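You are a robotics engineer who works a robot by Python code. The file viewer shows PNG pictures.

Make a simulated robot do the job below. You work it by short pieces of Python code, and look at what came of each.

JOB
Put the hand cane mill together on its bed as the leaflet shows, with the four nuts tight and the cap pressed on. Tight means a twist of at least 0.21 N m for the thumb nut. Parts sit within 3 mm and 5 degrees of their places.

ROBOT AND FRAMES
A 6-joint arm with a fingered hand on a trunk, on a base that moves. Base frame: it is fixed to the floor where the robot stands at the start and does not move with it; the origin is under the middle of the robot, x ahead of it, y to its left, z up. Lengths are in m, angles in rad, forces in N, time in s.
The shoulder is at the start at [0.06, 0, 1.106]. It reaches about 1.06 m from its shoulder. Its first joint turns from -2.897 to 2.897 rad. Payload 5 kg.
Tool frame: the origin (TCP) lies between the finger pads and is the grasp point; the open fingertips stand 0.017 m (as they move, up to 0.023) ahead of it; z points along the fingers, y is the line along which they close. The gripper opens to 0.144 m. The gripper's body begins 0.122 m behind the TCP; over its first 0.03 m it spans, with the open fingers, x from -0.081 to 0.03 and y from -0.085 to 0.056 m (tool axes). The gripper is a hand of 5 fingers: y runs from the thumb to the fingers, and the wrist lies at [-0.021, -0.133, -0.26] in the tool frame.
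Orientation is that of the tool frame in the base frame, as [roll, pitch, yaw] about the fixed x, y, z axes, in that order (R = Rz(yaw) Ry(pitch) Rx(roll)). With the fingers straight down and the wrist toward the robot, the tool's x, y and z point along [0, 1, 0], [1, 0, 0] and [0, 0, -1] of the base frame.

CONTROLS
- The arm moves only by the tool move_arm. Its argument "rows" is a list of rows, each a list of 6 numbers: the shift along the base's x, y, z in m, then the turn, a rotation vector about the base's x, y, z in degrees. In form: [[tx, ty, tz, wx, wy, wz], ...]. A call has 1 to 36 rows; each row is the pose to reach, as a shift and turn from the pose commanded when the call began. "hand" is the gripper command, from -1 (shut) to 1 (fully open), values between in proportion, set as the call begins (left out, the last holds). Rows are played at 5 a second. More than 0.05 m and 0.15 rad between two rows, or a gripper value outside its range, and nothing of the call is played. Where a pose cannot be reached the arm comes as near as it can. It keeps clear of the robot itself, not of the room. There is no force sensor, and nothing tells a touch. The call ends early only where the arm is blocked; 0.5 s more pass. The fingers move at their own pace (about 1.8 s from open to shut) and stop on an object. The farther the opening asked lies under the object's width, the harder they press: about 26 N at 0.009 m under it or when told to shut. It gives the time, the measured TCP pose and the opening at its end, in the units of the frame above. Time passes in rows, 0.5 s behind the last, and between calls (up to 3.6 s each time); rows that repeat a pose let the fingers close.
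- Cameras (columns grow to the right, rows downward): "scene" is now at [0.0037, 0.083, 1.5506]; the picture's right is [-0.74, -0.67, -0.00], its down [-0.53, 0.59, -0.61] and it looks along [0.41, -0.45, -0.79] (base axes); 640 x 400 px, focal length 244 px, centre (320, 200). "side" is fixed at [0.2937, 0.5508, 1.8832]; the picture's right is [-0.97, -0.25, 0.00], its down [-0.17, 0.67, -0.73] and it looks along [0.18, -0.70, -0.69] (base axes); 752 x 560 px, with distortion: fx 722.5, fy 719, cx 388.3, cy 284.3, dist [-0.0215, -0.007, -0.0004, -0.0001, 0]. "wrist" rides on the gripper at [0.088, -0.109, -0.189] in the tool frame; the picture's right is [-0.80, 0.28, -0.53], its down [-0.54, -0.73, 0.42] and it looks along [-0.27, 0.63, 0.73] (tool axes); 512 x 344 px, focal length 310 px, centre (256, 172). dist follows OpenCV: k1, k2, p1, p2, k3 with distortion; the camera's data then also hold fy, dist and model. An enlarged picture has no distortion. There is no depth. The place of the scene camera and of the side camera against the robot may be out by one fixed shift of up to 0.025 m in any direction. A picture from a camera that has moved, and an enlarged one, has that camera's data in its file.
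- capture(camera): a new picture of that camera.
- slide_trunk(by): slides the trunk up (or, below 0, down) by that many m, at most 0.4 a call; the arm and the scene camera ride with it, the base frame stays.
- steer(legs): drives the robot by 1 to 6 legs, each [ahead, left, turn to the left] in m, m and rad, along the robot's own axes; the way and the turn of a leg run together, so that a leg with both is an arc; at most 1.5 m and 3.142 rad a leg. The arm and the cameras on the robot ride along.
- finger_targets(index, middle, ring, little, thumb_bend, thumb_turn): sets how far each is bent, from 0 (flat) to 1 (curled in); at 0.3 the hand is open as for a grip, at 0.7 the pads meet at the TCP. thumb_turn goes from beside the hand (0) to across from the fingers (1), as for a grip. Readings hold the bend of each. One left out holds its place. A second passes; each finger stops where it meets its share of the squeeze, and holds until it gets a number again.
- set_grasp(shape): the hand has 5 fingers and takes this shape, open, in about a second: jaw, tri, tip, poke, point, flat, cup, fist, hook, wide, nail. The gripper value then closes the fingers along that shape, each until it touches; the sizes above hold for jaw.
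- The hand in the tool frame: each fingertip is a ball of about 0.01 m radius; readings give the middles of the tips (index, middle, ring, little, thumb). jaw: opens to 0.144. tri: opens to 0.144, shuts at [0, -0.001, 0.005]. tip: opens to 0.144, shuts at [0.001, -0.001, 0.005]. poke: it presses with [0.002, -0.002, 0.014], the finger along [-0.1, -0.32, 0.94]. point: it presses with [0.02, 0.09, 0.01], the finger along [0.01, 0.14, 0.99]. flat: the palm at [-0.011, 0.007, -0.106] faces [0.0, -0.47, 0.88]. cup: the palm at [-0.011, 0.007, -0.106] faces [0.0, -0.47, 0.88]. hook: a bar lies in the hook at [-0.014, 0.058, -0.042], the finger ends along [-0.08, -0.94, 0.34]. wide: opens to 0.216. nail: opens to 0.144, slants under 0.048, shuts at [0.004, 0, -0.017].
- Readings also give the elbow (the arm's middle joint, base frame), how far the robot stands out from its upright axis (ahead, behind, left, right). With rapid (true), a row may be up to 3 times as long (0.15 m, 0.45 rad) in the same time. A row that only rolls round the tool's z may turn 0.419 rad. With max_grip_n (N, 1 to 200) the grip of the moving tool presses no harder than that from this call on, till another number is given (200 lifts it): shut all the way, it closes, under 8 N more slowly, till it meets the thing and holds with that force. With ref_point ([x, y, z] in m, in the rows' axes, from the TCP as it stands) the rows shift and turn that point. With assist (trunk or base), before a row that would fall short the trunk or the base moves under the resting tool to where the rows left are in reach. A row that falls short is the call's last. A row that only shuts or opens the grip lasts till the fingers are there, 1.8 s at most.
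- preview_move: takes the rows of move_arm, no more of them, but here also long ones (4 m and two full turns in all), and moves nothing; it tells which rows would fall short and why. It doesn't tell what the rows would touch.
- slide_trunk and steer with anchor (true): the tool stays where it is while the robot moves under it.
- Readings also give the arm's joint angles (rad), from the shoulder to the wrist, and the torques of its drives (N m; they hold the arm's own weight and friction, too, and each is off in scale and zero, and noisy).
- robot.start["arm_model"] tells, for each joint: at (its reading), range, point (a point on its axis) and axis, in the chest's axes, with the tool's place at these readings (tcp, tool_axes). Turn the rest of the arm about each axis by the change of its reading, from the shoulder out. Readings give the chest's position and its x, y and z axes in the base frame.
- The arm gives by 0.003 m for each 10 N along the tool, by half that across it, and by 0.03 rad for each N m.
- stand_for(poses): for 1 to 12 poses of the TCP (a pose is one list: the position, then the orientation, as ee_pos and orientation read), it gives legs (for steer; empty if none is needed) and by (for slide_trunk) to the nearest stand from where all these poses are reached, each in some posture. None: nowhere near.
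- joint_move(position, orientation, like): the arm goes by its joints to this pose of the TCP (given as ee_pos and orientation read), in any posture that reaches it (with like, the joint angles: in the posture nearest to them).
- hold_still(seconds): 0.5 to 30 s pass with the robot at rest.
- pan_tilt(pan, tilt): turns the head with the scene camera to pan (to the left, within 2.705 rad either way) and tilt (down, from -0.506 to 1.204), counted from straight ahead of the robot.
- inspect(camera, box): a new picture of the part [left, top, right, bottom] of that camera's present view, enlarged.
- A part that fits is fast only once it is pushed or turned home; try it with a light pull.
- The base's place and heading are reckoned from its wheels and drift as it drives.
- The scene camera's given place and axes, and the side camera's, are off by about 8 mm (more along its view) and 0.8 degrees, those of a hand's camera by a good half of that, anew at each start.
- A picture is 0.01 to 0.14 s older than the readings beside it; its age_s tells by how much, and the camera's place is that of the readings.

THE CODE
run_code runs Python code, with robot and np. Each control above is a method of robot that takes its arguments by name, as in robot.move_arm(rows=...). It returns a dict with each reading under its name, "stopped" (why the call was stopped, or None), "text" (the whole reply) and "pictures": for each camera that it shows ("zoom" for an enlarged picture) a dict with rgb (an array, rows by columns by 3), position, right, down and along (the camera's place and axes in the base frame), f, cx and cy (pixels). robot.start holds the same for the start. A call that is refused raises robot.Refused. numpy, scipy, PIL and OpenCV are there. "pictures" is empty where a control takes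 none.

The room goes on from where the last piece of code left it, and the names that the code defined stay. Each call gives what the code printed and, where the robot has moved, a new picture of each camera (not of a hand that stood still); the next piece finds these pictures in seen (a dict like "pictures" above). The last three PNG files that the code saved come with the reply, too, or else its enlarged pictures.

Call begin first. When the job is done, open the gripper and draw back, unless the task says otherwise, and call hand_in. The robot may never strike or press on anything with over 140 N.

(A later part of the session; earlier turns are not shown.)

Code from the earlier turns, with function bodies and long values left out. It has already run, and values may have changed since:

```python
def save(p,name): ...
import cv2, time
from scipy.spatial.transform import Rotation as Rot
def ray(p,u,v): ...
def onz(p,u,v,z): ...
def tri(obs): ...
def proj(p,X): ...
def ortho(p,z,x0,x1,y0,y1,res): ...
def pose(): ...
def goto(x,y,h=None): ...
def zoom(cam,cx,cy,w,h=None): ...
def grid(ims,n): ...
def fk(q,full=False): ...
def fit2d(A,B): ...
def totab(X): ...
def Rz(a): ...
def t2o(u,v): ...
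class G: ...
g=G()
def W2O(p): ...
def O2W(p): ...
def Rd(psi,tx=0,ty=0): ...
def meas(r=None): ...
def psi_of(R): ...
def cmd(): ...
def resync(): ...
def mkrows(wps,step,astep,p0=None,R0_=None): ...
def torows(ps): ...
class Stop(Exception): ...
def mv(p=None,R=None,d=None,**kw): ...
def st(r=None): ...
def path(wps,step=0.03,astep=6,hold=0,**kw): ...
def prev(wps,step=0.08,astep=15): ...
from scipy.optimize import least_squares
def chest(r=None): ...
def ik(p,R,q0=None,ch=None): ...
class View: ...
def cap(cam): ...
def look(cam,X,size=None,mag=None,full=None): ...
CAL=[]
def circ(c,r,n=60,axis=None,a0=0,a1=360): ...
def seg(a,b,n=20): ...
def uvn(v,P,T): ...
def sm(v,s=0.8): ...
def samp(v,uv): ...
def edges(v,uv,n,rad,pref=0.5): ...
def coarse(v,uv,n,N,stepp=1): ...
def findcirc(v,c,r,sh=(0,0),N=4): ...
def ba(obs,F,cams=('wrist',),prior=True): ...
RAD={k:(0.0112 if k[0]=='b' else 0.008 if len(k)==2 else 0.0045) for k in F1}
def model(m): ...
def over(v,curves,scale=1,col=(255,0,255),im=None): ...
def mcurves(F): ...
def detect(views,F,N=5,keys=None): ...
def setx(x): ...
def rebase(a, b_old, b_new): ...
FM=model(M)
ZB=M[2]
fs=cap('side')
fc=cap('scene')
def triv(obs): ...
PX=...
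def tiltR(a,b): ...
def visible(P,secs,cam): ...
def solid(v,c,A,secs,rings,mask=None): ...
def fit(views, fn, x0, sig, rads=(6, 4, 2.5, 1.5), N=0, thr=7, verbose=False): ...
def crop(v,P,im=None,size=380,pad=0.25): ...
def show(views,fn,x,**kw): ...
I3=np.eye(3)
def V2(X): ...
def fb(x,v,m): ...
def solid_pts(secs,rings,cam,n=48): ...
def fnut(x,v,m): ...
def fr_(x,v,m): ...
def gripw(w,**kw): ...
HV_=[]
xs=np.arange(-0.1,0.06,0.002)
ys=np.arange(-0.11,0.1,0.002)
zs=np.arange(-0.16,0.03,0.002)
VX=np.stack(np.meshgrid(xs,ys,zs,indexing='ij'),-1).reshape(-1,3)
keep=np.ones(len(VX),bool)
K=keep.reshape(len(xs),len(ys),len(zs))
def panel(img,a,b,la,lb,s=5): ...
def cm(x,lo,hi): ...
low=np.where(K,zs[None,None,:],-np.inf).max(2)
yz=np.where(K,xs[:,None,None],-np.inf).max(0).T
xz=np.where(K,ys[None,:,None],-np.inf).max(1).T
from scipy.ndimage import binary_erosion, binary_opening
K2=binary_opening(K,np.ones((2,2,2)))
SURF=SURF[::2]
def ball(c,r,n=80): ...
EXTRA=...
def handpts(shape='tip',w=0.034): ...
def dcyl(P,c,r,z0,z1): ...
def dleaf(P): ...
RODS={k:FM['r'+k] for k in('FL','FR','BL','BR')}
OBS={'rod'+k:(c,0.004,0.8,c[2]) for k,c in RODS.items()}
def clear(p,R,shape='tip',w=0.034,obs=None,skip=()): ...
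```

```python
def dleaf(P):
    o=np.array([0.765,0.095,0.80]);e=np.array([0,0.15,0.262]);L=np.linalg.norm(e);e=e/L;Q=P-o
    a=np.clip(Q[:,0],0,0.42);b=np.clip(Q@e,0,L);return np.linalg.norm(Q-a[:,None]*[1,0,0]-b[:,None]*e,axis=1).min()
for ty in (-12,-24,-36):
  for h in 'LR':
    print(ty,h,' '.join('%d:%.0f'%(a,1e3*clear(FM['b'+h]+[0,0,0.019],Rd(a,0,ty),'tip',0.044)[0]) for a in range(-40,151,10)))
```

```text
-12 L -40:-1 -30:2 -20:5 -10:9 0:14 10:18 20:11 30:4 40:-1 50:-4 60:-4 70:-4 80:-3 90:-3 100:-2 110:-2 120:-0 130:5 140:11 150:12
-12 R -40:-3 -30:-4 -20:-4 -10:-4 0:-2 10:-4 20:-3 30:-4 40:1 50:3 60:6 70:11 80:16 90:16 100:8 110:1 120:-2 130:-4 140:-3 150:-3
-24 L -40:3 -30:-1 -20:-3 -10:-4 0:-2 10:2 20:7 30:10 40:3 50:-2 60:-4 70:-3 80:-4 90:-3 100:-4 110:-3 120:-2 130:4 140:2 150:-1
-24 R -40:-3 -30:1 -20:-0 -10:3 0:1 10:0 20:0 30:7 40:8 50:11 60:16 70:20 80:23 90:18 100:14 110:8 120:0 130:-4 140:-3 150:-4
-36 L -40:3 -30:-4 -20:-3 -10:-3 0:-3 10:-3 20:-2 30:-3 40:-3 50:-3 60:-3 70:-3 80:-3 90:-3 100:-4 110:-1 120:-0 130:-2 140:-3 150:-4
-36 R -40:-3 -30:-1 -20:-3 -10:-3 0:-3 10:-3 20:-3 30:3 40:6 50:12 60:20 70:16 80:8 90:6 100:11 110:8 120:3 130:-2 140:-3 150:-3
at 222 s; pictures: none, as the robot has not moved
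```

```python
PIN=np.array([0,-0.0008,0.0045])
def tcp_for(pt,R): return np.array(pt)-R@PIN
def servo(p,R,n=3,tol=0.0006,hold=3,**kw):
    # reach the measured pose p,R by offsetting the command
    if np.isscalar(R): R=Rd(R)
    p=np.array(p,float);mv(p+g.off,R,hold=hold,**kw)
    for i in range(n):
        mp,mR=meas();e=p-mp
        if np.abs(e).max()<tol: break
        g.off=np.clip(g.off+0.8*e,-0.007,0.007);mv(p+g.off,R,hold=hold)
    return p-meas()[0]
g.off=np.zeros(3)
BUSH=[(-0.023,-0.008,0.0119),(-0.008,0,0.0168)];BUSHR=[(0,0.0089)]
bA=np.array([0.4309,0.3732,0.823]);R=Rd(20,0,-12)
gripw(0.052)
mv([0.43,0.36,1.0],R)
print(servo(tcp_for(bA+[0,0,0.035],R),R),g.off);st()
def fpart(secs,rings):
    return lambda x,v,m: solid(v,x[:3],tiltR(x[3],x[4]),secs,rings,m)
fB=fpart(BUSH,BUSHR)
def wpos():
    v=look('wrist',bA,mag=4);x=fit([v],fB,[*bA,0,0],[.004,.004,0,0,0],N=14);return v,x
v,x=wpos();print(x-np.r_[bA,0,0],g.q);ims=show([v],fB,x)
def camloc(v):
    # camera shift that explains the picture, with the orientation as read
    x=fit([v],fB,[*bA,0,0],[.004,.004,0,0,0],N=14);return (bA-x[:3])
p0=meas()[0]
for d in [(0.0005,0,0)]*4+[(-0.0005,0,0)]*4+[(0,0.0005,0)]*3+[(0,-0.0005,0)]*3:
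    mv(d=d,hold=2);v=look('wrist',bA,mag=4);e=camloc(v);print(d,np.round((meas()[0]-p0)*1e3,2),np.round((meas()[0]+e-p0)*1e3,2),g.q)
save(grid(ims,1),'a.png')
```

```text
[ 0.0002 -0.0006 -0.0005] [-0.0012 -0.0018 -0.0028]
t229 p [0.4311 0.3749 0.8629] psi 19.9 err mm [1.  2.4 3.3] deg [-0.19  0.09 -0.14] w 0.0494 q [-0.84  1.09  0.    0.85 -1.18  1.71  1.12] chest z 1.1052
[0.0003 0.0002 0.     0.     0.    ] [0.86]
(0.0005, 0, 0) [ 1.24 -0.53 -0.1 ] [ 1.25 -2.08 -0.1 ] [0.89]
(0.0005, 0, 0) [ 1.48 -1.52  0.2 ] [ 1.88 -2.28  0.2 ] [0.87]
(0.0005, 0, 0) [-0.88 -0.96  0.4 ] [-0.46 -1.18  0.4 ] [0.85]
(0.0005, 0, 0) [ 1.99 -0.95 -1.7 ] [ 2.78 -1.69 -1.7 ] [0.87]
(-0.0005, 0, 0) [ 2.03 -1.04 -1.6 ] [ 2.85 -1.8  -1.6 ] [0.86]
(-0.0005, 0, 0) [ 0.37 -1.26 -0.7 ] [ 0.38 -2.25 -0.7 ] [0.74]
(-0.0005, 0, 0) [ 0.37 -1.26 -0.6 ] [ 0.4 -2.2 -0.6] [0.72]
(-0.0005, 0, 0) [-0.9  -1.85 -0.2 ] [-2.19 -0.72 -0.2 ] [0.6]
(0, 0.0005, 0) [-0.36 -0.17 -0.6 ] [-1.71 -0.31 -0.6 ] [0.84]
(0, 0.0005, 0) [-0.5  -0.12 -0.4 ] [-1.85 -0.2  -0.4 ] [0.87]
(0, 0.0005, 0) [-1.12  0.03  0.5 ] [-1.2  -0.47  0.5 ] [0.9]
(0, -0.0005, 0) [-0.87  0.7  -1.1 ] [-0.93 -0.83 -1.1 ] [0.89]
(0, -0.0005, 0) [-0.87  0.7  -1.1 ] [-0.92 -0.89 -1.1 ] [0.87]
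(0, -0.0005, 0) [ 0.26 -1.75 -2.7 ] [ 0.   -2.65 -2.7 ] [0.83]
at 240 s; pictures: scene, wrist, side, a.png
```

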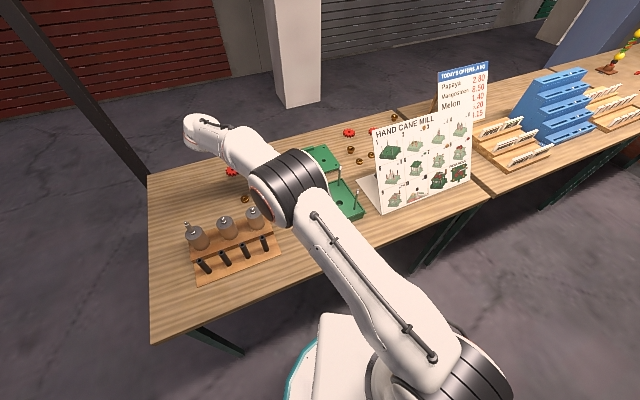

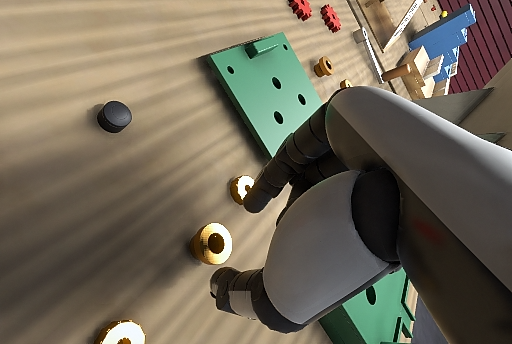

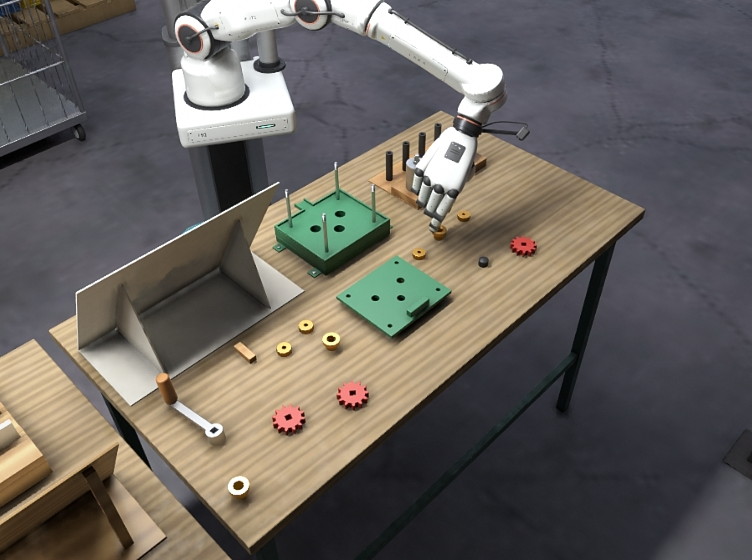

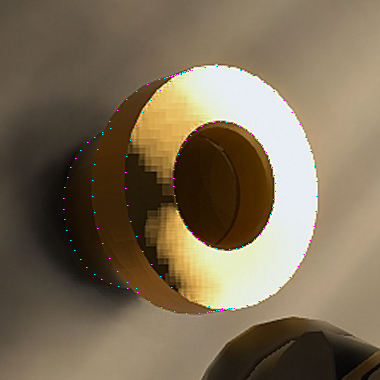

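```python
def gray(p): return cv2.cvtColor(p,cv2.COLOR_RGB2GRAY).astype(np.float32)
def shift(a,b,box):
    x0,y0,x1,y1=box;t=gray(a)[y0:y1,x0:x1];r=cv2.matchTemplate(gray(b),t,cv2.TM_CCOEFF_NORMED);j,i=np.unravel_index(r.argmax(),r.shape)
    dx=0.5*(r[j,i-1]-r[j,i+1])/(r[j,i-1]-2*r[j,i]+r[j,i+1]);dy=0.5*(r[j-1,i]-r[j+1,i])/(r[j-1,i]-2*r[j,i]+r[j+1,i]);return np.array([i+dx-x0,j+dy-y0])
def raw(): return robot.inspect(camera='side',box=[380,150,505,243])['pictures']['zoom']['rgb'],robot.inspect(camera='wrist',box=[150,200,278,286])['pictures']['zoom']['rgb']
a0,b0=raw();c0=cmd()[0]
for d in [(0,0,0)]*2+[(0.0004,0,0)]*4+[(0,0,0)]+[(-0.0004,0,0)]*4+[(0,0.0004,0)]*4+[(0,-0.0004,0)]*4+[(0,0,0.0004)]*3+[(0,0,-0.0004)]*3:
    mv(d=d,hold=2);a,b=raw();print(np.round((cmd()[0]-c0)*1e3,1),'side mm',np.round(shift(a0,a,(250,280,380,440))*0.37,2),'wrist mm',np.round(shift(b0,b,(170,85,340,240))*0.21,2))
```

```text
[0. 0. 0.] side mm [-0.01  0.18] wrist mm [ 0.13 -0.13]
[0. 0. 0.] side mm [-0.02  0.18] wrist mm [ 0.08 -0.06]
[0.4 0.  0. ] side mm [0.24 0.44] wrist mm [0.2  0.67]
[0.8 0.  0. ] side mm [0.34 0.41] wrist mm [0.18 0.67]
[1.2 0.  0. ] side mm [0.64 0.65] wrist mm [-0.01  1.87]
[1.6 0.  0. ] side mm [-0.73  0.6 ] wrist mm [-0.84  1.25]
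[1.6 0.  0. ] side mm [-0.75  0.64] wrist mm [-0.83  1.2 ]
[1.2 0.  0. ] side mm [-0.76  0.62] wrist mm [-0.84  1.2 ]
[0.8 0.  0. ] side mm [0.18 0.85] wrist mm [0.07 1.04]
[0.4 0.  0. ] side mm [ 0.46 -0.3 ] wrist mm [ 0.34 -0.49]
[0. 0. 0.] side mm [ 0.38 -0.3 ] wrist mm [ 0.23 -0.41]
[0.  0.4 0. ] side mm [ 0.37 -0.31] wrist mm [ 0.23 -0.42]
[0.  0.8 0. ] side mm [0.65 0.69] wrist mm [0.65 0.62]
[0.  1.2 0. ] side mm [0.71 0.61] wrist mm [0.64 0.63]
[0.  1.6 0. ] side mm [1.53 1.07] wrist mm [1.2  1.14]
[0.  1.2 0. ] side mm [1.55 0.85] wrist mm [1.11 1.29]
[0.  0.8 0. ] side mm [1.55 0.86] wrist mm [1.11 1.28]
[0.  0.4 0. ] side mm [0.28 0.45] wrist mm [0.26 0.73]
[0. 0. 0.] side mm [0.13 0.88] wrist mm [0.3  0.64]
[0.  0.  0.4] side mm [0.11 0.36] wrist mm [-0.19  0.87]
[0.  0.  0.8] side mm [ 0.14 -0.04] wrist mm [-0.63  1.08]
[0.  0.  1.2] side mm [ 1.07 -0.53] wrist mm [-0.14  1.15]
[0.  0.  0.8] side mm [ 0.71 -0.89] wrist mm [-0.2   0.24]
[0.  0.  0.4] side mm [-0.29 -0.29] wrist mm [-0.83  0.59]
[0. 0. 0.] side mm [0.61 0.58] wrist mm [0.73 0.24]
at 258 s; pictures: scene, wrist, side, 374_zoom.png, 376_zoom.png, 377_zoom.png
```

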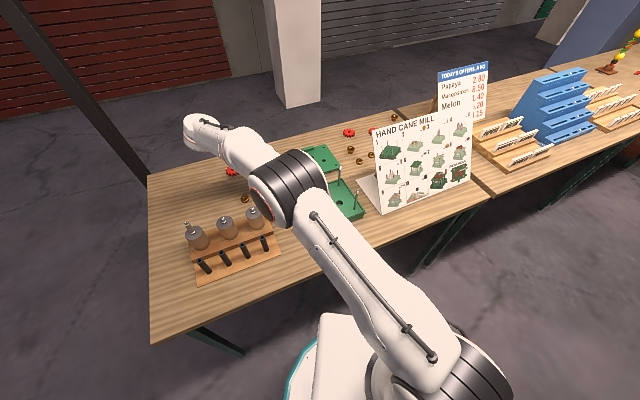

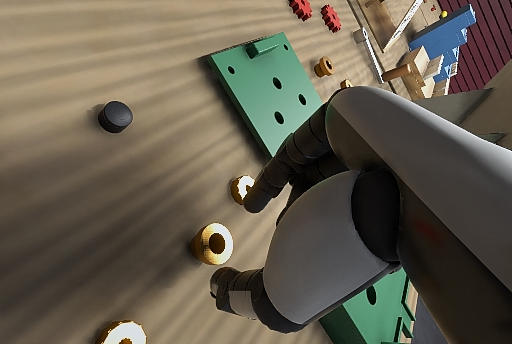

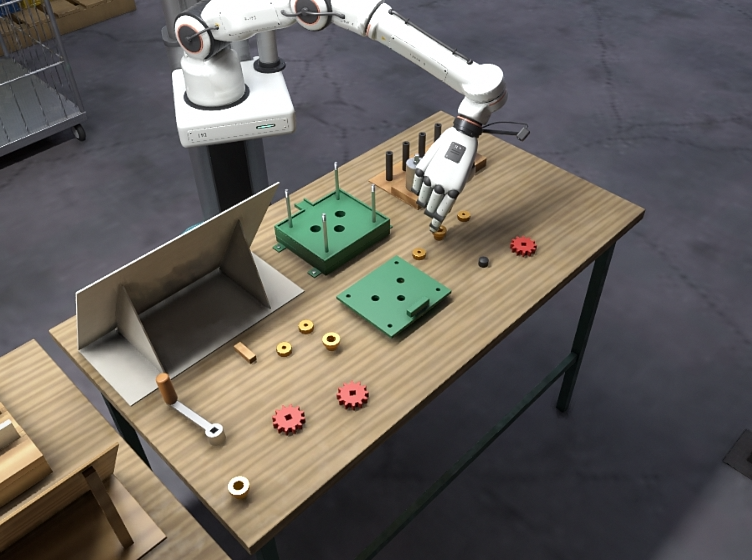

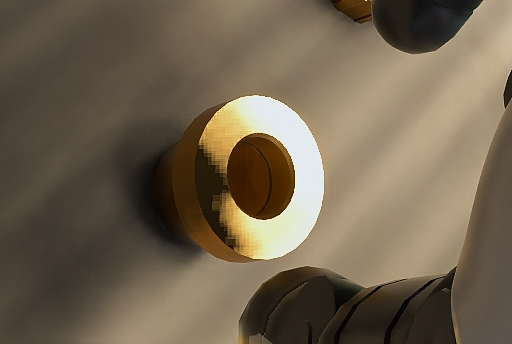

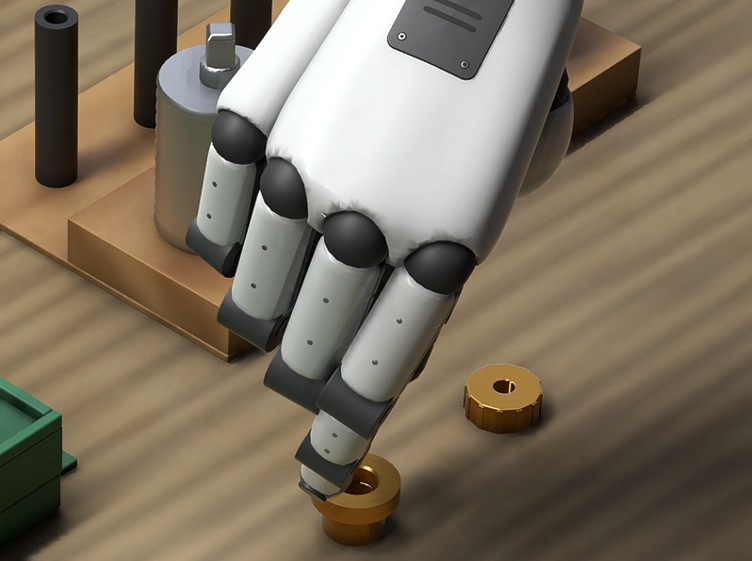

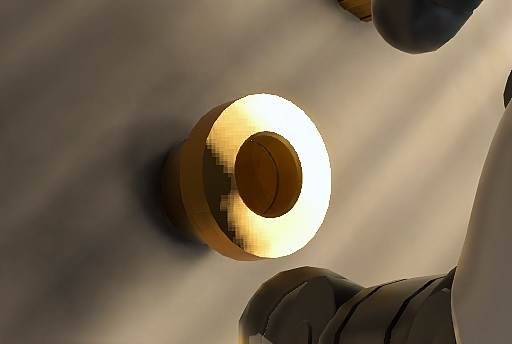

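```python
def tiny(): save(np.zeros((8,8,3),np.uint8),'t.png')
def tips(r=None):
    r=r or g.last;p,R=meas(r);T=np.array(r['fingertips']);return T@R.T+p
R=Rd(20,0,-12)
print(servo(tcp_for(bA+[0,0,-0.003],R),R,step=0.008),g.off);st();print(tips()[[0,4]])
a=look('wrist',bA,mag=3)
r=mv(hand=-1,max_grip_n=10,hold=8);st();print(r['fingertips'],tips()[[0,4]])
b=look('wrist',bA,mag=3);c=look('side',bA,mag=6,full=fs)
x=fit([b,c],fB,[*bA,0,0],[.004,.004,.004,.1,.1],N=10);print(x,g.q)
save(grid([a.rgb,b.rgb]+show([b,c],fB,x,size=344),2),'a.png')
```

```text
[-0.0013  0.0002  0.0011] [ 0.0003 -0.0006 -0.002 ]
t263 p [0.4327 0.3741 0.8233] psi 19.9 err mm [1.  0.4 0.9] deg [-0.13  0.11 -0.14] w 0.0494 q [-0.84  1.14  0.    0.85 -1.16  1.65  1.17] chest z 1.1051
[[0.4665 0.385  0.818 ]
 [0.3979 0.3605 0.8189]]
t265 p [0.4327 0.374  0.8231] psi 19.9 err mm [1.1 0.3 0.7] deg [-0.19  0.09 -0.14] w 0.0265 q [-0.84  1.14  0.    0.85 -1.16  1.65  1.17] chest z 1.1051
[[0.0006, 0.0222, 0.0056], [-0.0117, -0.0045, -0.0827], [-0.0361, -0.007, -0.0932], [-0.0521, -0.0075, -0.0995], [-0.0003, -0.0253, 0.0035]] [[0.4538 0.381  0.8174]
 [0.4093 0.3645 0.8198]]
[ 0.4314  0.3735  0.8232 -0.0082 -0.0049] [0.66, 0.35]
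at 265 s; pictures: scene, wrist, side, a.png
```

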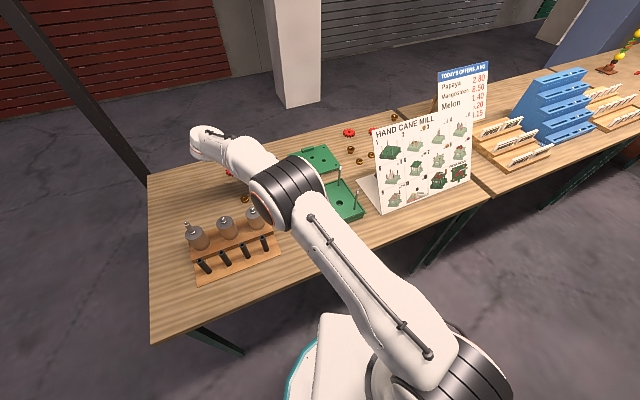

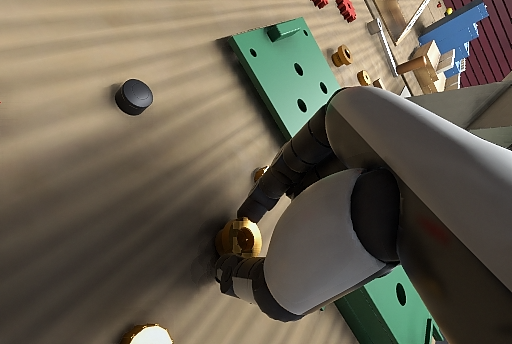

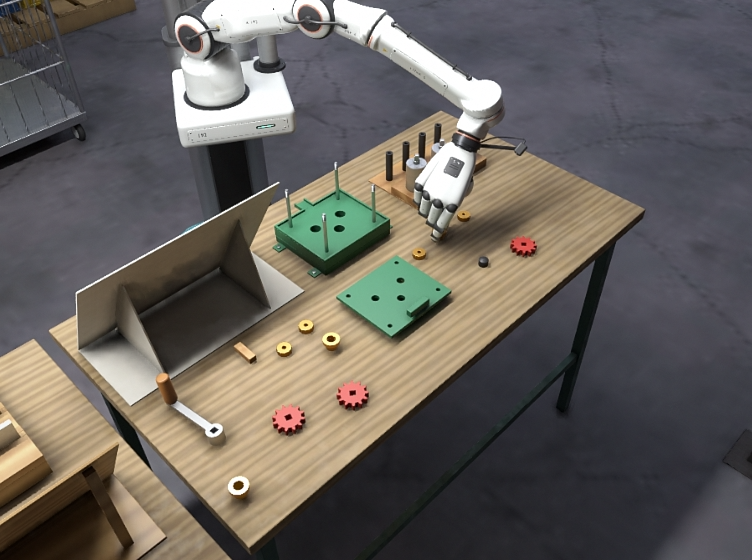

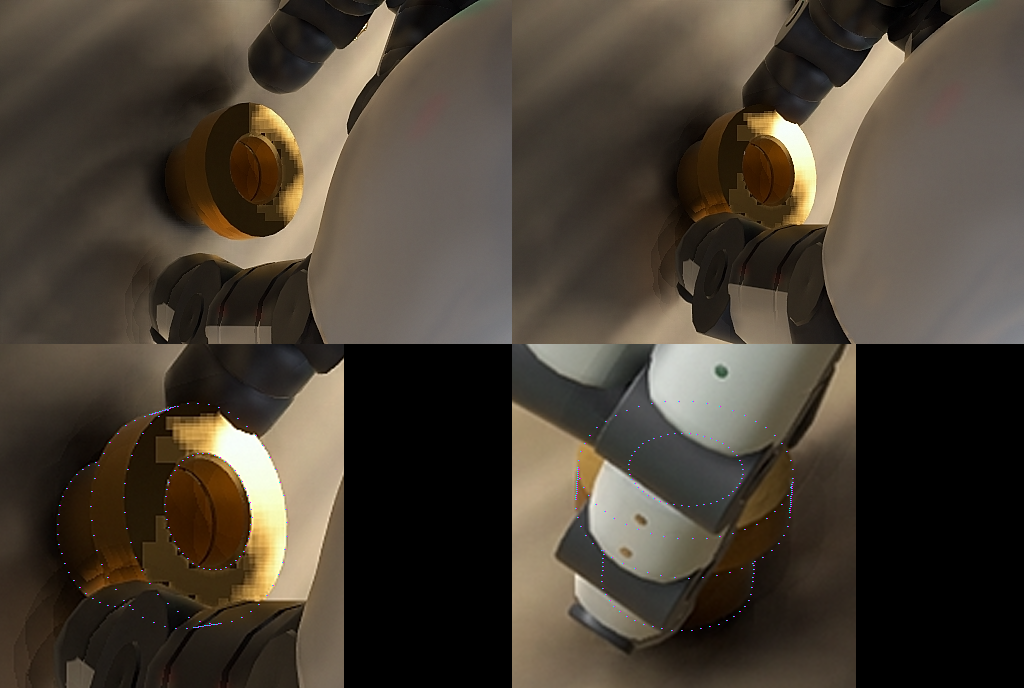

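```python
g.shape='tip'
def handmask(v,P):
    # True where P is hidden by the hand (hull splatted into a coarse depth map)
    if not hasattr(v,'_zb'):
        H,Wd=v.rgb.shape[:2];p,R=v.tool;Q=handpts(g.shape,g.last['width']+0.002)[:-len(EXTRA)]@R.T+p;d=(Q-v.C)@v.R[:,2];k=d>0.03;Q=Q[k];d=d[k];uv=v.proj(Q)/4
        zb=np.full((H//4+1,Wd//4+1),9,np.float32)
        for i in np.argsort(-d):
            u,w=uv[i]
            if -20<u<Wd/4+20 and -20<w<H/4+20: cv2.circle(zb,(int(u),int(w)),int(np.ceil(0.0022*v.f/d[i]/4)),float(d[i]),-1)
        e=max(1,int(round(0.003*v.f/np.median(d)/4)));v._zb=cv2.dilate(zb,cv2.getStructuringElement(cv2.MORPH_ELLIPSE,(2*e+1,2*e+1)))
    uv=(v.proj(P)/4).astype(int);zb=v._zb;u=uv[:,0].clip(0,zb.shape[1]-1);w=uv[:,1].clip(0,zb.shape[0]-1)
    return zb[w,u]<(P-v.C)@v.R[:,2]-0.002
g.solids={}   # name: (centre, axes, secs, rings): things that stand still
for k,c in RODS.items(): g.solids['rod'+k]=(c,I3,[(ZB-c[2],-0.019,0.004)],[(0,0.003)])
g.marks={k:circ(FM[k],0.0125,60) for k in('bK','bL','bR')}
g.marks.update({k:circ(FM[k],RAD[k],40) for k in FM if k[0]=='p'})
g.block=[]  # extra occluders: (centre, axes, secs)
def hidden(v,P,skip=None,hand=True):
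    h=np.zeros(len(P),bool)
    for k,(c,A,secs,*_) in list(g.solids.items())+[(None,b) for b in g.block]:
        if k is not None and k==skip: continue
        cam=A.T@(v.C-c);Q=(P-c)@A;d=cam-Q;L=np.linalg.norm(d,axis=1);d=d/L[:,None]
        for z0,z1,r in secs:
            a=d[:,0]**2+d[:,1]**2+1e-12;b=Q[:,0]*d[:,0]+Q[:,1]*d[:,1];cc=Q[:,0]**2+Q[:,1]**2-(r+3e-4)**2;D=b*b-a*cc;s=np.sqrt(np.maximum(D,0))
            t0=(-b-s)/a;t1=(-b+s)/a;ta=(z0-Q[:,2])/d[:,2];tb=(z1-Q[:,2])/d[:,2]
            lo=np.maximum(np.maximum(t0,np.minimum(ta,tb)),0.0015);hi=np.minimum(np.minimum(t1,np.maximum(ta,tb)),L);h|=(D>0)&(hi>lo)
    if hand: h|=handmask(v,P)
    return h
def inview(v,P):
    uv=v.proj(P);H,Wd=v.rgb.shape[:2];return (uv[:,0]>4)&(uv[:,0]<Wd-4)&(uv[:,1]>4)&(uv[:,1]<H-4)&((P-v.C)@v.R[:,2]>0.05)
def statics(v):
    Ps=[];Ts=[]
    for k,(c,A,secs,rings) in g.solids.items():
        P,T,m=solid(v,c,A,secs,rings)
        if k.startswith('rod'): m=np.abs(P[:,2]-(c[2]+secs[0][1]))>1e-5;P=P[m];T=T[m]
        m=inview(v,P)&~hidden(v,P,k);Ps.append(P[m]);Ts.append(T[m])
    for k,(P,T) in g.marks.items():
        m=inview(v,P)&~hidden(v,P);Ps.append(P[m]);Ts.append(T[m])
    return np.vstack(Ps),np.vstack(Ts)
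def locate(views,sp=0.001,sr=0.002,N=8,rads=(4,2.5,1.5)):
    # refine one camera's pose (shared by views) on the things that stand still
    S_=[statics(v) for v in views];use=[(v,s) for v,s in zip(views,S_) if len(s[0])>25]
    if not use: print('locate: nothing seen');return None
    sig=np.r_[[sp]*3,[sr]*3];y=np.zeros(6);base=[(v.C.copy(),v.R.copy()) for v in views];piv=views[0].C if views[0].cam!='wrist' else views[0].tool[0]
    def app(y):
        e=y*sig;Q=Rot.from_rotvec(e[3:]).as_matrix()
        for v,(C,R) in zip(views,base): v.C=piv+Q@(C-piv)+e[:3];v.R=Q@R
    for it,rad in enumerate(rads):
        D=[]
        for v,(P,T) in use:
            uv,n=uvn(v,P,T)
            if it==0 and N: k=max(1,len(uv)//150);uv=uv+coarse(v,uv[::k],n[::k],N)[0]
            off,w=edges(v,uv,n,rad);ok=w>7;D.append((v,P[ok],(uv+off[:,None]*n)[ok],n[ok],np.sqrt(np.minimum(w[ok],30)/30),len(P)))
        def f(y):
            app(y);return np.concatenate([((v.proj(P)-q)*n).sum(1)*w for v,P,q,n,w,_ in D]+[y*1.5])
        if it==0: y=least_squares(f,y,loss='soft_l1',f_scale=2,max_nfev=10).x
        y=least_squares(f,y,loss='cauchy',f_scale=max(0.5,rad/4),max_nfev=20).x;app(y)
    q=sum((np.abs(((v.proj(P)-q)*n).sum(1))<1).sum() for v,P,q,n,w,_ in D)/sum(d[5] for d in D)
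    g.lq=(round(float(q),2),sum(d[5] for d in D),np.round(y*sig*1e3,1));return y*sig
def fpart(secs,rings,skip=None):
    def fn(x,v,m):
        P,T,mm=solid(v,x[:3],tiltR(x[3],x[4]),secs,rings,m)
        if m is None:
            k=inview(v,P)&~hidden(v,P,skip);mm=mm.copy();mm[np.where(mm)[0][~k]]=False;P=P[k];T=T[k]
        return P,T,mm
    return fn
fB=fpart(BUSH,BUSHR)
def hold(x):
    p,R=meas();g.hp=R.T@(np.array(x[:3])-p);g.hA=R.T@tiltR(x[3],x[4])
def held():
    p,R=meas();z=R@g.hA[:,2];return np.r_[p+R@g.hp,-z[1],z[0]]
def tcp_held(pt,R): return np.array(pt)-R@g.hp
hold(x)
mv(d=[0,0,0.03],step=0.008);mv(d=[0,0,0.13])
R=Rd(5,0,-12);print(clear(tcp_held(FM['bK']+[0,0,0.02],R),R,'tip',0.045))
mv(tcp_held([0.6,0.222,0.99],R),R)
print(servo(tcp_held(FM['bK']+[0,0,0.023+0.012],R),R,step=0.015,n=1));st()
def views3(X,wmag=2.5,cams=('wrist','side','scene')):
    out=[]
    for cam in cams:
        v=look(cam,X,mag=wmag if cam=='wrist' else 6,full=fs if cam=='side' else None);out.append(v)
    return out
x0=held();g.block=[(x0[:3],I3,[(a-0.001,b+0.001,r+0.002) for a,b,r in BUSH])]
vv=views3(x0[:3]-[0,0,0.015])
for v in vv: locate([v],*((0.001,0.002) if v.cam!='side' else (0.0003,0.0002)));print(v.cam,g.lq)
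g.block=[]
x=fit(vv[:2],fB,x0,[.002]*3+[.05]*2,N=8);print(x0,x,g.q,g.sd*1e3)
save(grid([over(v,[statics(v),fB(x,v,None)[:2]],col=(0,255,255)) for v in vv],2),'a.png')
```

```text
(np.float64(0.006276558740840096), 'rodBL')
[-0.0015  0.      0.0007]
t273 p [0.6029 0.2222 0.8729] psi 5.1 err mm [1.  2.6 2.3] deg [-0.31 -0.06  0.11] w 0.0265 q [-0.62  0.63  0.    1.64 -1.11  1.4   1.48] chest z 1.1033
wrist (0.77, 124, array([-0.6,  0.1,  0.1, -0. ,  0. , -0. ]))
side (0.92, 456, array([0.5, 0.7, 0.6, 0. , 0. , 0. ]))
scene (0.84, 478, array([-0. , -0.4,  0.3, -0.2, -0.1,  0.5]))
[ 0.6015  0.222   0.873  -0.0119 -0.0061] [ 0.6001  0.2206  0.8723 -0.0012  0.0089] [0.79, 0.93] [0.0711 0.0671 0.0799 5.4681 7.373 ]
at 273 s; pictures: scene, wrist, side, a.png
```

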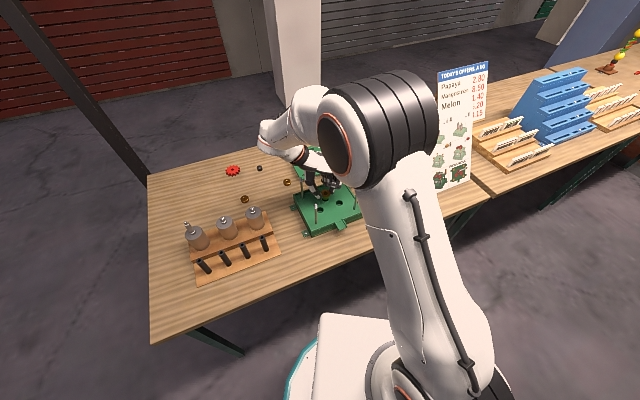

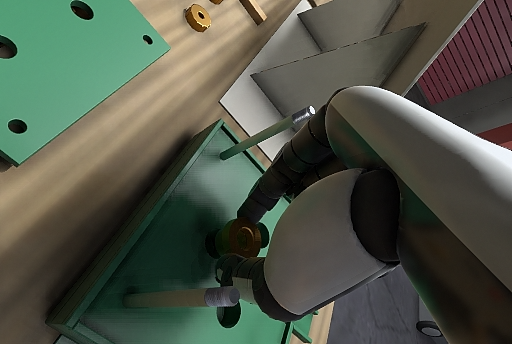

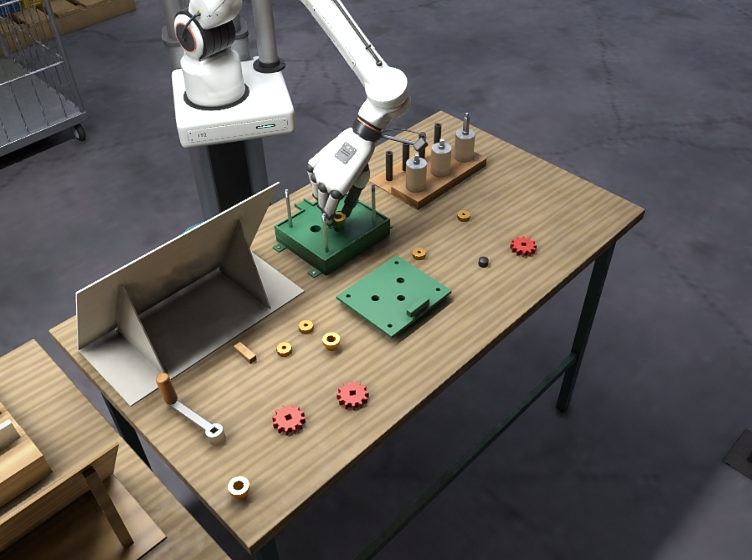

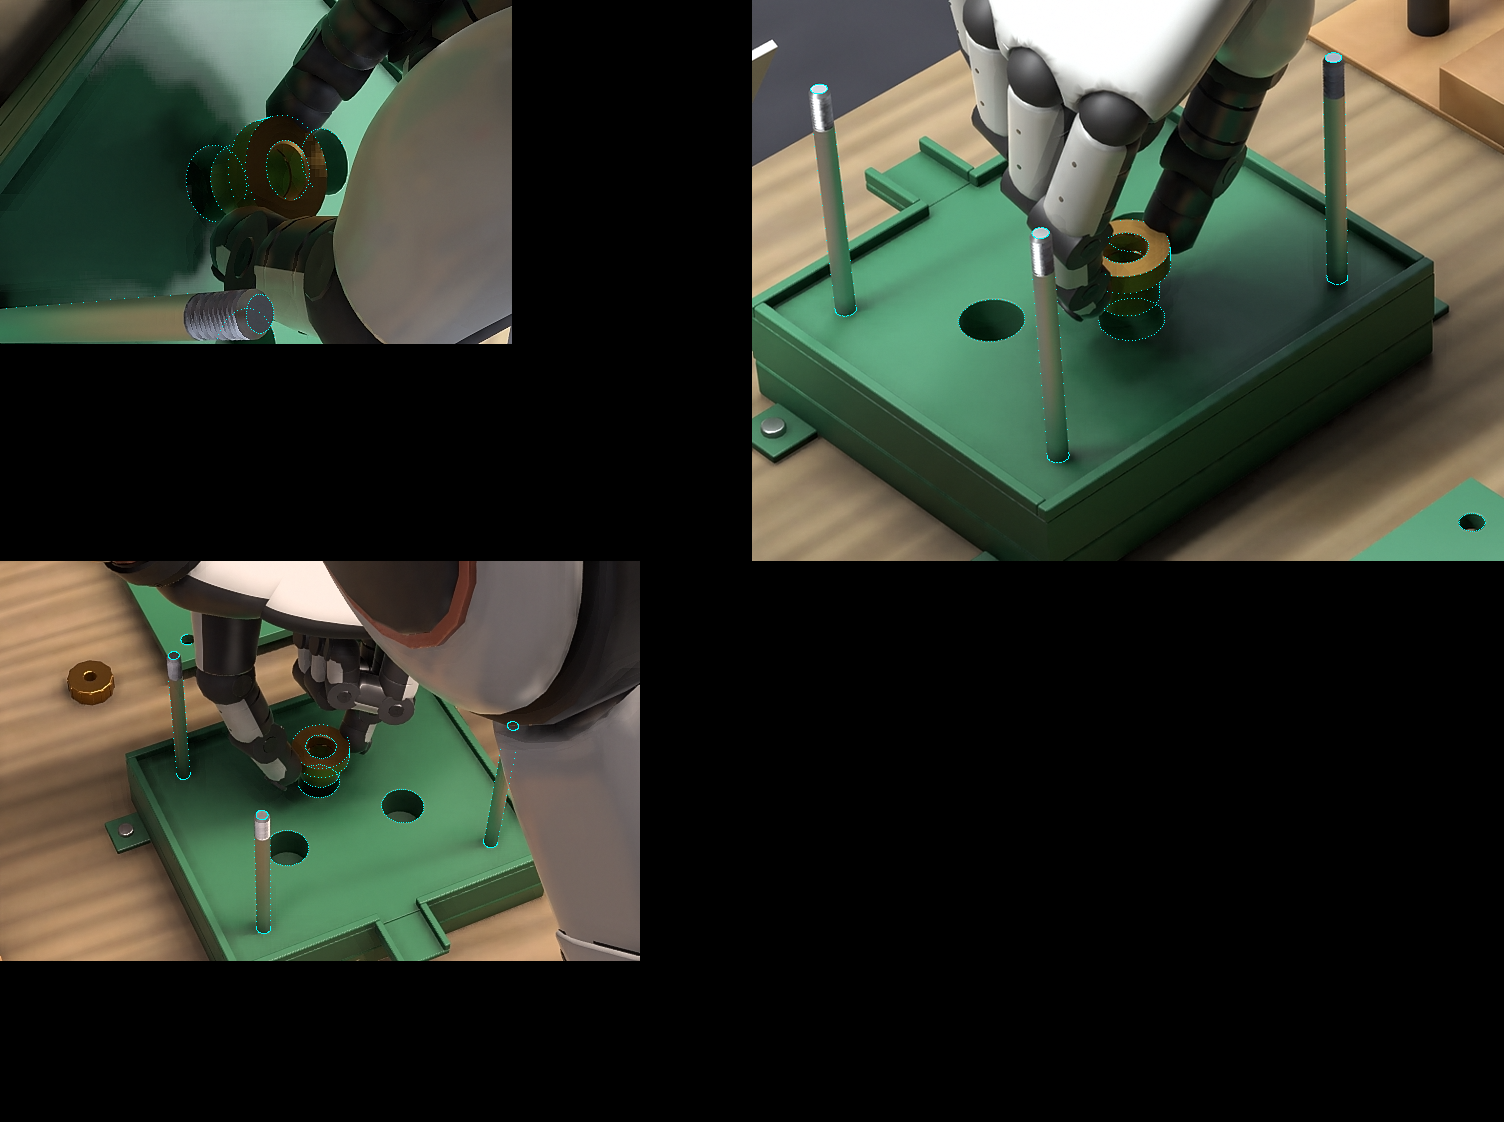

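```python
def measure(fn,secs,cams=('wrist','side','scene'),x0=None,sig=None,N=8,ctr=-0.015,wmag=2.5,upd=True):
    x0=held() if x0 is None else np.array(x0,float)
    g.block=[(x0[:3],tiltR(*x0[3:5]),[(a-0.001,b+0.001,r+0.0015) for a,b,r in secs])]
    vv=views3(x0[:3]+[0,0,ctr],wmag,cams);use=[];g.lqs=[]
    for v in vv:
        if v.cam=='side': use.append(v);continue
        e=locate([v]);g.lqs.append(g.lq[:2] if e is not None else None)
        if v.cam=='wrist' or (e is not None and g.lq[0]>0.45): use.append(v)
    g.block=[];use=[v for v in use if len(fn(x0,v,None)[0])>25]
    x=fit(use,fn,x0,sig or [.002]*3+[.04]*2+[.1]*(len(x0)-5),N=N)
    bad=[v for v,q in zip(use,g.q) if q<0.4]
    if bad and len(use)>len(bad):
        use=[v for v in use if v not in bad];x=fit(use,fn,x0,sig or [.002]*3+[.04]*2+[.1]*(len(x0)-5),N=N)
    g.vv=vv;g.use=use;g.fn=fn;g.x=x
    if upd: hold(x)
    return x
def pic(name='a.png',size=380,pad=0.6,extra=()):
    ims=[]
    for v in g.vv:
        P=g.fn(g.x,v,None)[0]
        if len(P)<5: P=circ(g.x[:3],0.02)[0]
        ims.append(crop(v,P,size=size,pad=pad))
    save(grid(ims+list(extra),min(4,len(ims)+len(extra))),name)
def endpt(x,z): return x[:3]+tiltR(x[3],x[4])@[0,0,z]
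def rep(x,e): print('err mm',np.round(e*1e3,2),'tilt',np.round(np.degrees(x[3:5]),1),[v.cam[:2] for v in g.use],g.q,'w',g.last['width'])
def align(fn,secs,zend,target,tol=0.0004,n=6,ztol=0.001,**kw):
    for i in range(n+1):
        x=measure(fn,secs,**kw);e=endpt(x,zend)-target;rep(x,e)
        if (np.hypot(*e[:2])<tol and abs(e[2])<ztol) or i==n: return x,e
        k=1 if np.linalg.norm(e)>0.002 else 0.75
        mv(d=-k*e,step=0.005,hold=2)
T=FM['bK']
x,e=align(fB,BUSH,-0.023,T+[0,0,0.002])
mv(d=[0,0,-0.005],step=0.002,hold=2)
x=measure(fB,BUSH);rep(x,endpt(x,-0.023)-T);st();pic()
```

```text
err mm [-0.06 -1.43  8.61] tilt [0.2 0.4] ['wr', 'si', 'sc'] [0.79, 0.93, 0.86] w 0.0265
err mm [ 1.23 -0.46 -0.67] tilt [-0.1  0.4] ['wr', 'si', 'sc'] [0.77, 0.94, 0.87] w 0.0265
err mm [-0.6   0.25  0.09] tilt [0.  0.3] ['wr', 'si', 'sc'] [0.79, 0.83, 0.9] w 0.0265
err mm [-0.88 -0.64 -0.11] tilt [0.1 0.5] ['wr', 'si', 'sc'] [0.76, 0.8, 0.78] w 0.0265
err mm [-0.14  0.16  0.57] tilt [0.2 0.3] ['wr', 'si', 'sc'] [0.73, 0.82, 0.89] w 0.0265
err mm [ 0.67 -0.1  -2.55] tilt [0.2 0.3] ['wr', 'si', 'sc'] [0.72, 0.74, 0.8] w 0.0265
t277 p [0.6018 0.2232 0.8605] psi 5.1 err mm [-0.4  1.5  3. ] deg [-0.31 -0.06  0.11] w 0.0265 q [-0.62  0.66  0.    1.64 -1.11  1.38  1.5 ] chest z 1.1033
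at 277 s; pictures: scene, wrist, side, a.png
```

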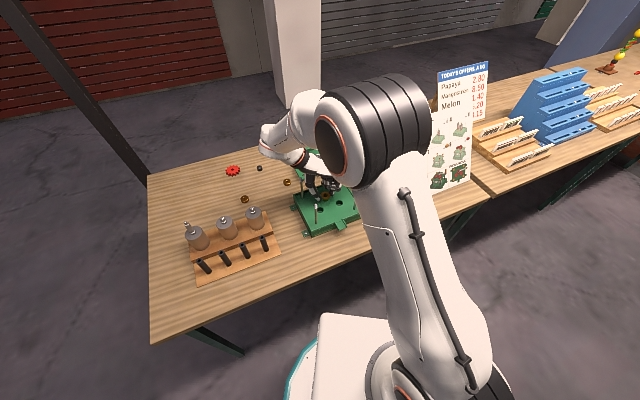

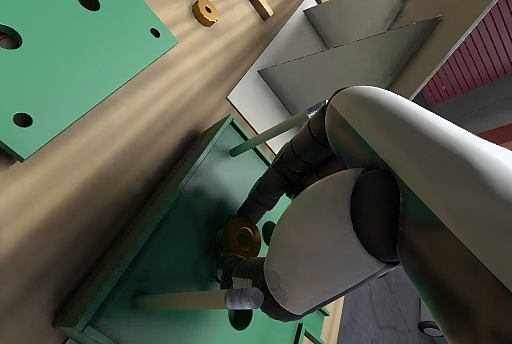

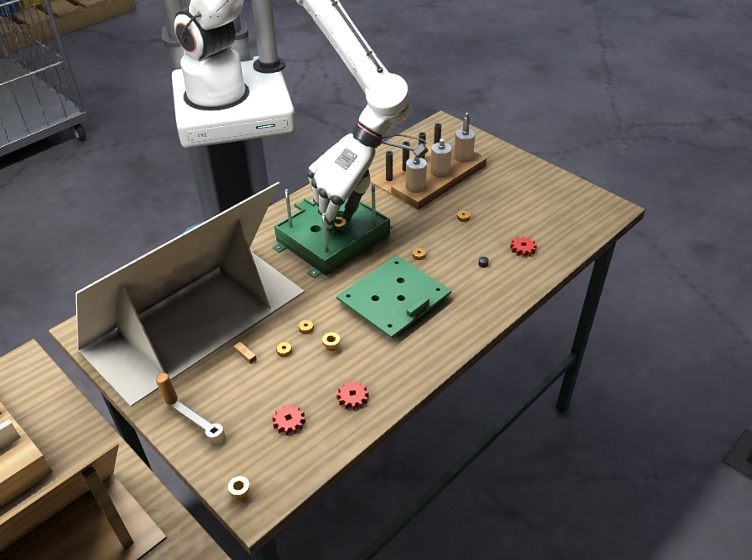

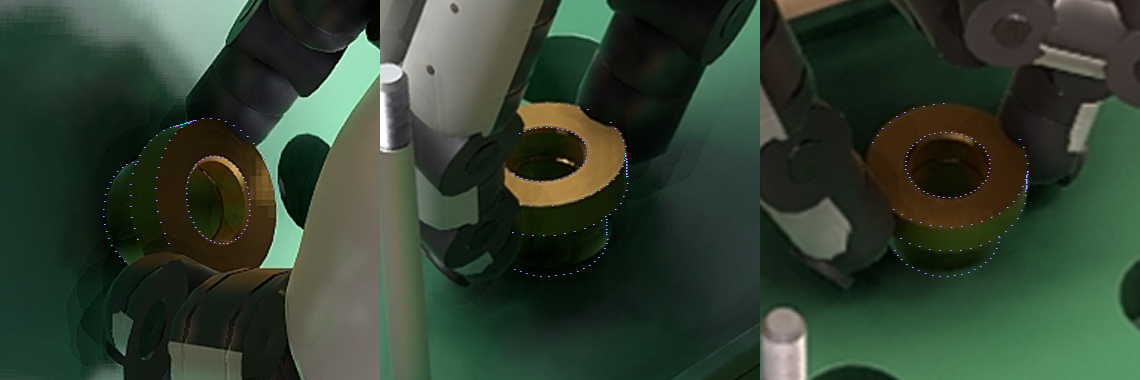

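```python
mv(d=[-0.0003,0,-0.0035],step=0.002,hold=2)
x=measure(fB,BUSH);rep(x,endpt(x,-0.023)-T);st()
gripw(0.042,hold=5);st()
FL_=[(-0.008,0,0.0168)];fF=fpart(FL_,BUSHR)
x=measure(fF,FL_,x0=[*(T+[0,0,0.008]),0,0],upd=False,sig=[.001,.001,.005,.02,.02],N=14);rep(x,x[:3]-T);pic()
```

```text
err mm [ 0.78  0.56 -4.4 ] tilt [-0.5 -0.3] ['wr', 'si', 'sc'] [0.8, 0.74, 0.79] w 0.0267
t278 p [0.6024 0.2247 0.8571] psi 5.2 err mm [0.6 3.  3.1] deg [-0.19 -0.22  0.15] w 0.0267 q [-0.62  0.66  0.    1.63 -1.11  1.38  1.5 ] chest z 1.1033
t281 p [0.6028 0.225  0.8573] psi 5.2 err mm [1.  3.3 3.3] deg [-0.19 -0.16  0.2 ] w 0.0422 q [-0.62  0.66  0.    1.63 -1.11  1.38  1.5 ] chest z 1.1033
err mm [ 1.03 -0.1   8.32] tilt [-0.1  0. ] ['wr', 'si', 'sc'] [0.88, 0.84, 0.91] w 0.0422
at 281 s; pictures: scene, wrist, side, a.png
```

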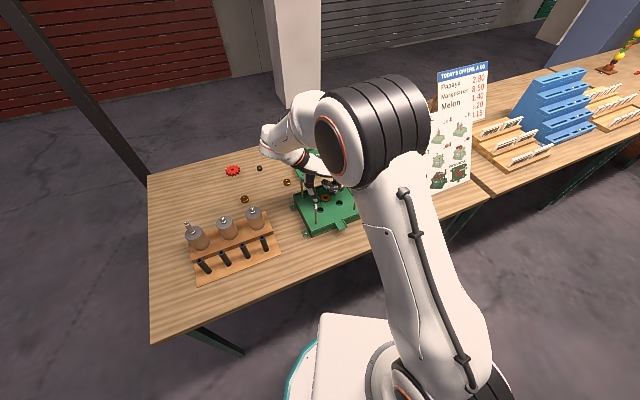

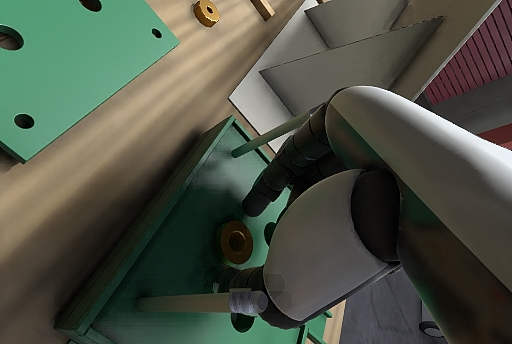

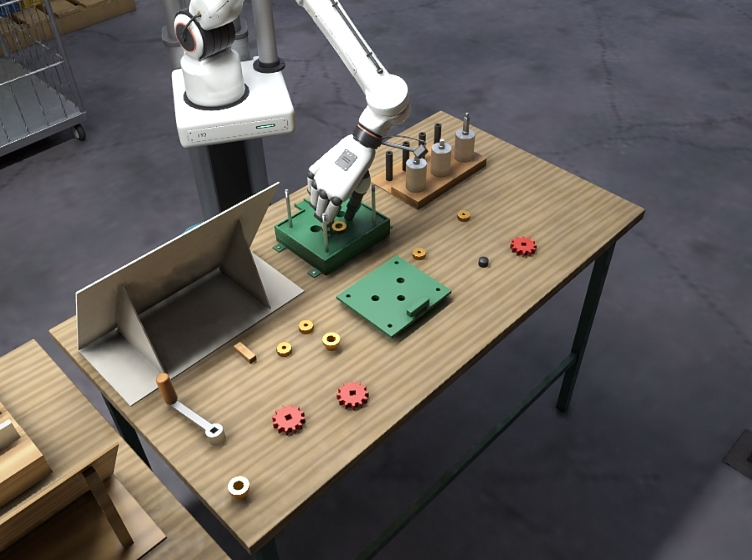

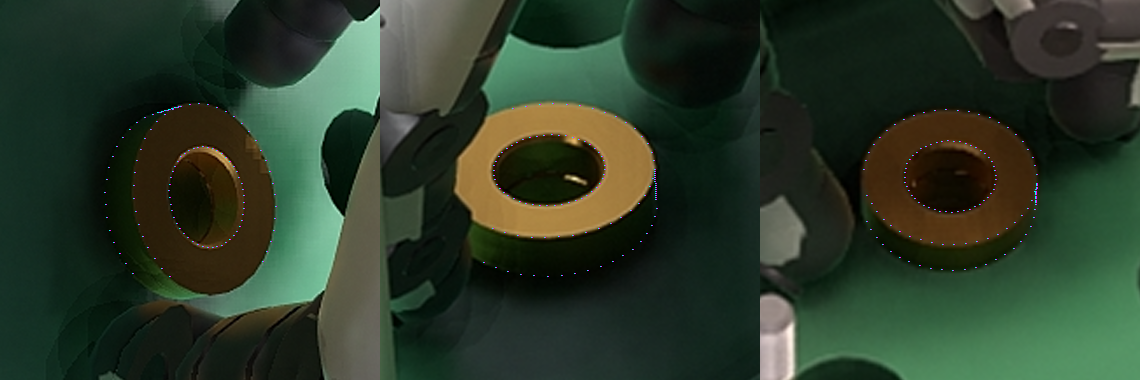

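```python
mv(d=[0,0,0.03],step=0.01);mv(d=[0,0,0.12]);mv([0.55,0.2,1.1],Rd(50),hold=3)
x=measure(fF,FL_,x0=[*(T+[0,0,0.008]),0,0],upd=False,sig=[.001,.001,.005,.02,.02],N=10,wmag=3.5);rep(x,x[:3]-T)
g.solids['bushK']=(x[:3],I3,FL_,BUSHR);del g.marks['bK']
fc=cap('scene');fs2=cap('side')
print('platform corner',triv([(fc,321,313),(fs,291,110)]),'bottom',triv([(fc,321,313),(fs,291,110)])[0])
c=triv([(fc,321,313),(fs,291,110)])[0];o,d=fs.ray(294,131);t=((c[:2]-o[:2])@d[:2])/(d[:2]@d[:2]);print(o+t*d,chest()[0],chest()[1].T@(c-chest()[0]))
def armclear(q,ch):
    a,B,pts=fk(q,True);pts=pts@ch[1].T+ch[0];el=pts[3];wr=pts[5];sh=pts[1]
    P=np.vstack([np.linspace(sh,el,12),np.linspace(el,pts[4],5),np.linspace(pts[4],wr,14)]);return dleaf(P)-0.055
def qguess(p,R,ch):
    w=ch[1].T@(np.array(p)+R@[-0.021,-0.133,-0.26]-ch[0])-[0.06,0,0];a=np.arctan2(w[1],w[0]);rel=np.radians(psi_of(ch[1].T@R))-a;rel=(rel+np.pi)%(2*np.pi)-np.pi
    return [-a,0.4,0,1.4,np.clip(rel,-1.2,1.2),1.0+0.4*abs(rel),-np.clip(rel*1.3,-1.6,1.6)]
def test(p,R,ch=None,shape='tip',w=0.05):
    ch=ch or chest()
    if np.isscalar(R): R=Rd(R)
    q,e=ik(p,R,qguess(p,R,ch),ch);return np.round(q,2),round(e,3),'arm-leaf %.3f'%armclear(q,ch),'hand %.3f %s'%clear(p,R,shape,w)
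chA=(np.array([0.76,-0.27,1.18]),Rz(np.radians(85)))
for k,ps in [('bushB',30),('bushC',55),('nutC',10),('nutD',0),('gearB',50),('gearC',50),('hub',20)]:
    print(k,test(PX[k],Rd(ps,0,-12 if 'bush' in k else 0),chA))
print(test(FM['bL']+[0,0,0.02],Rd(8,0,-12),chA),test(FM['bR']+[0,0,0.02],Rd(85,0,-12),chA))
tiny()
```

```text
err mm [ 0.89 -0.33  8.23] tilt [-0.4 -0. ] ['wr', 'si', 'sc'] [0.99, 0.97, 0.93] w 0.0429
platform corner (array([ 0.4227, -0.1388,  0.9191]), [0.003650087941800194, 0.0036500879418001828]) bottom [ 0.4227 -0.1388  0.9191]
[ 0.4239 -0.1397  0.8567] [ 0.4849 -0.3865  1.1033] [ 0.1811  0.1805 -0.1839]
bushB (array([-0.2 ,  0.95,  0.  ,  1.45, -1.2 ,  1.03,  1.48]), np.float64(0.0), 'arm-leaf 0.088', 'hand 0.119 leaf')
bushC (array([ 0.3 ,  1.38,  0.  ,  0.61, -0.72,  0.71,  0.34]), np.float64(0.0), 'arm-leaf 0.062', 'hand 0.183 leaf')
nutC (array([-0.2 ,  0.81,  0.  ,  1.75, -1.22,  0.95,  2.04]), np.float64(0.0), 'arm-leaf 0.042', 'hand 0.051 leaf')
nutD (array([-0.08,  0.88,  0.  ,  1.62, -1.17,  1.02,  1.97]), np.float64(0.0), 'arm-leaf 0.047', 'hand 0.068 leaf')
gearB (array([-0.01,  1.06,  0.  ,  1.25, -1.06,  0.52,  1.27]), np.float64(0.0), 'arm-leaf 0.087', 'hand 0.148 leaf')
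gearC (array([ 0.18,  1.01,  0.  ,  1.36, -1.07,  0.36,  1.22]), np.float64(0.0), 'arm-leaf 0.066', 'hand 0.106 leaf')
hub (array([ 0.28,  1.  ,  0.  ,  1.35, -1.16,  0.66,  1.49]), np.float64(0.0), 'arm-leaf 0.061', 'hand 0.090 leaf')
(array([-0.78,  0.7 ,  0.  ,  1.81, -0.88,  1.42,  1.95]), np.float64(0.0), 'arm-leaf 0.286', 'hand 0.017 rodFL') (array([-0.66,  0.35,  0.  ,  2.5 , -1.98,  0.63,  2.17]), np.float64(0.0), 'arm-leaf 0.204', 'hand 0.018 rodFR')
at 286 s; pictures: scene, wrist, side, t.png
```

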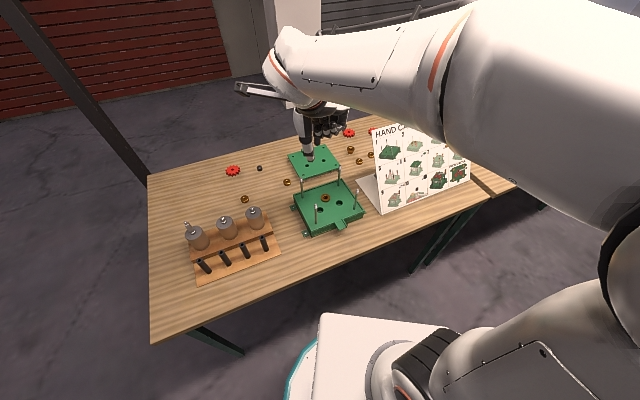

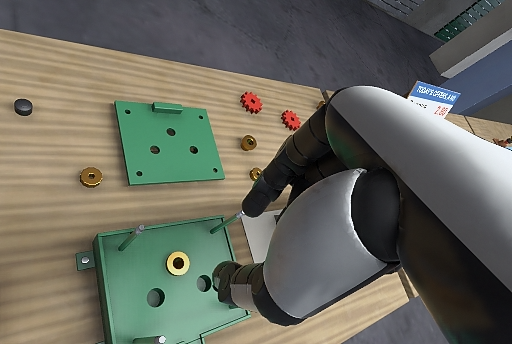

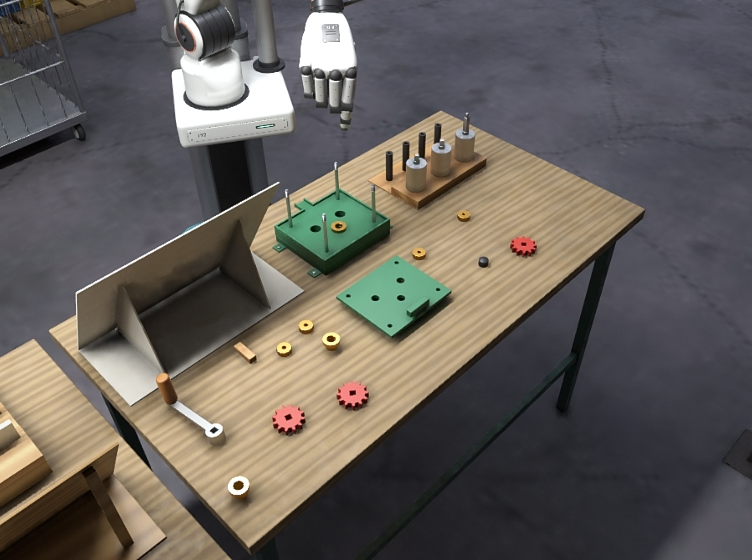

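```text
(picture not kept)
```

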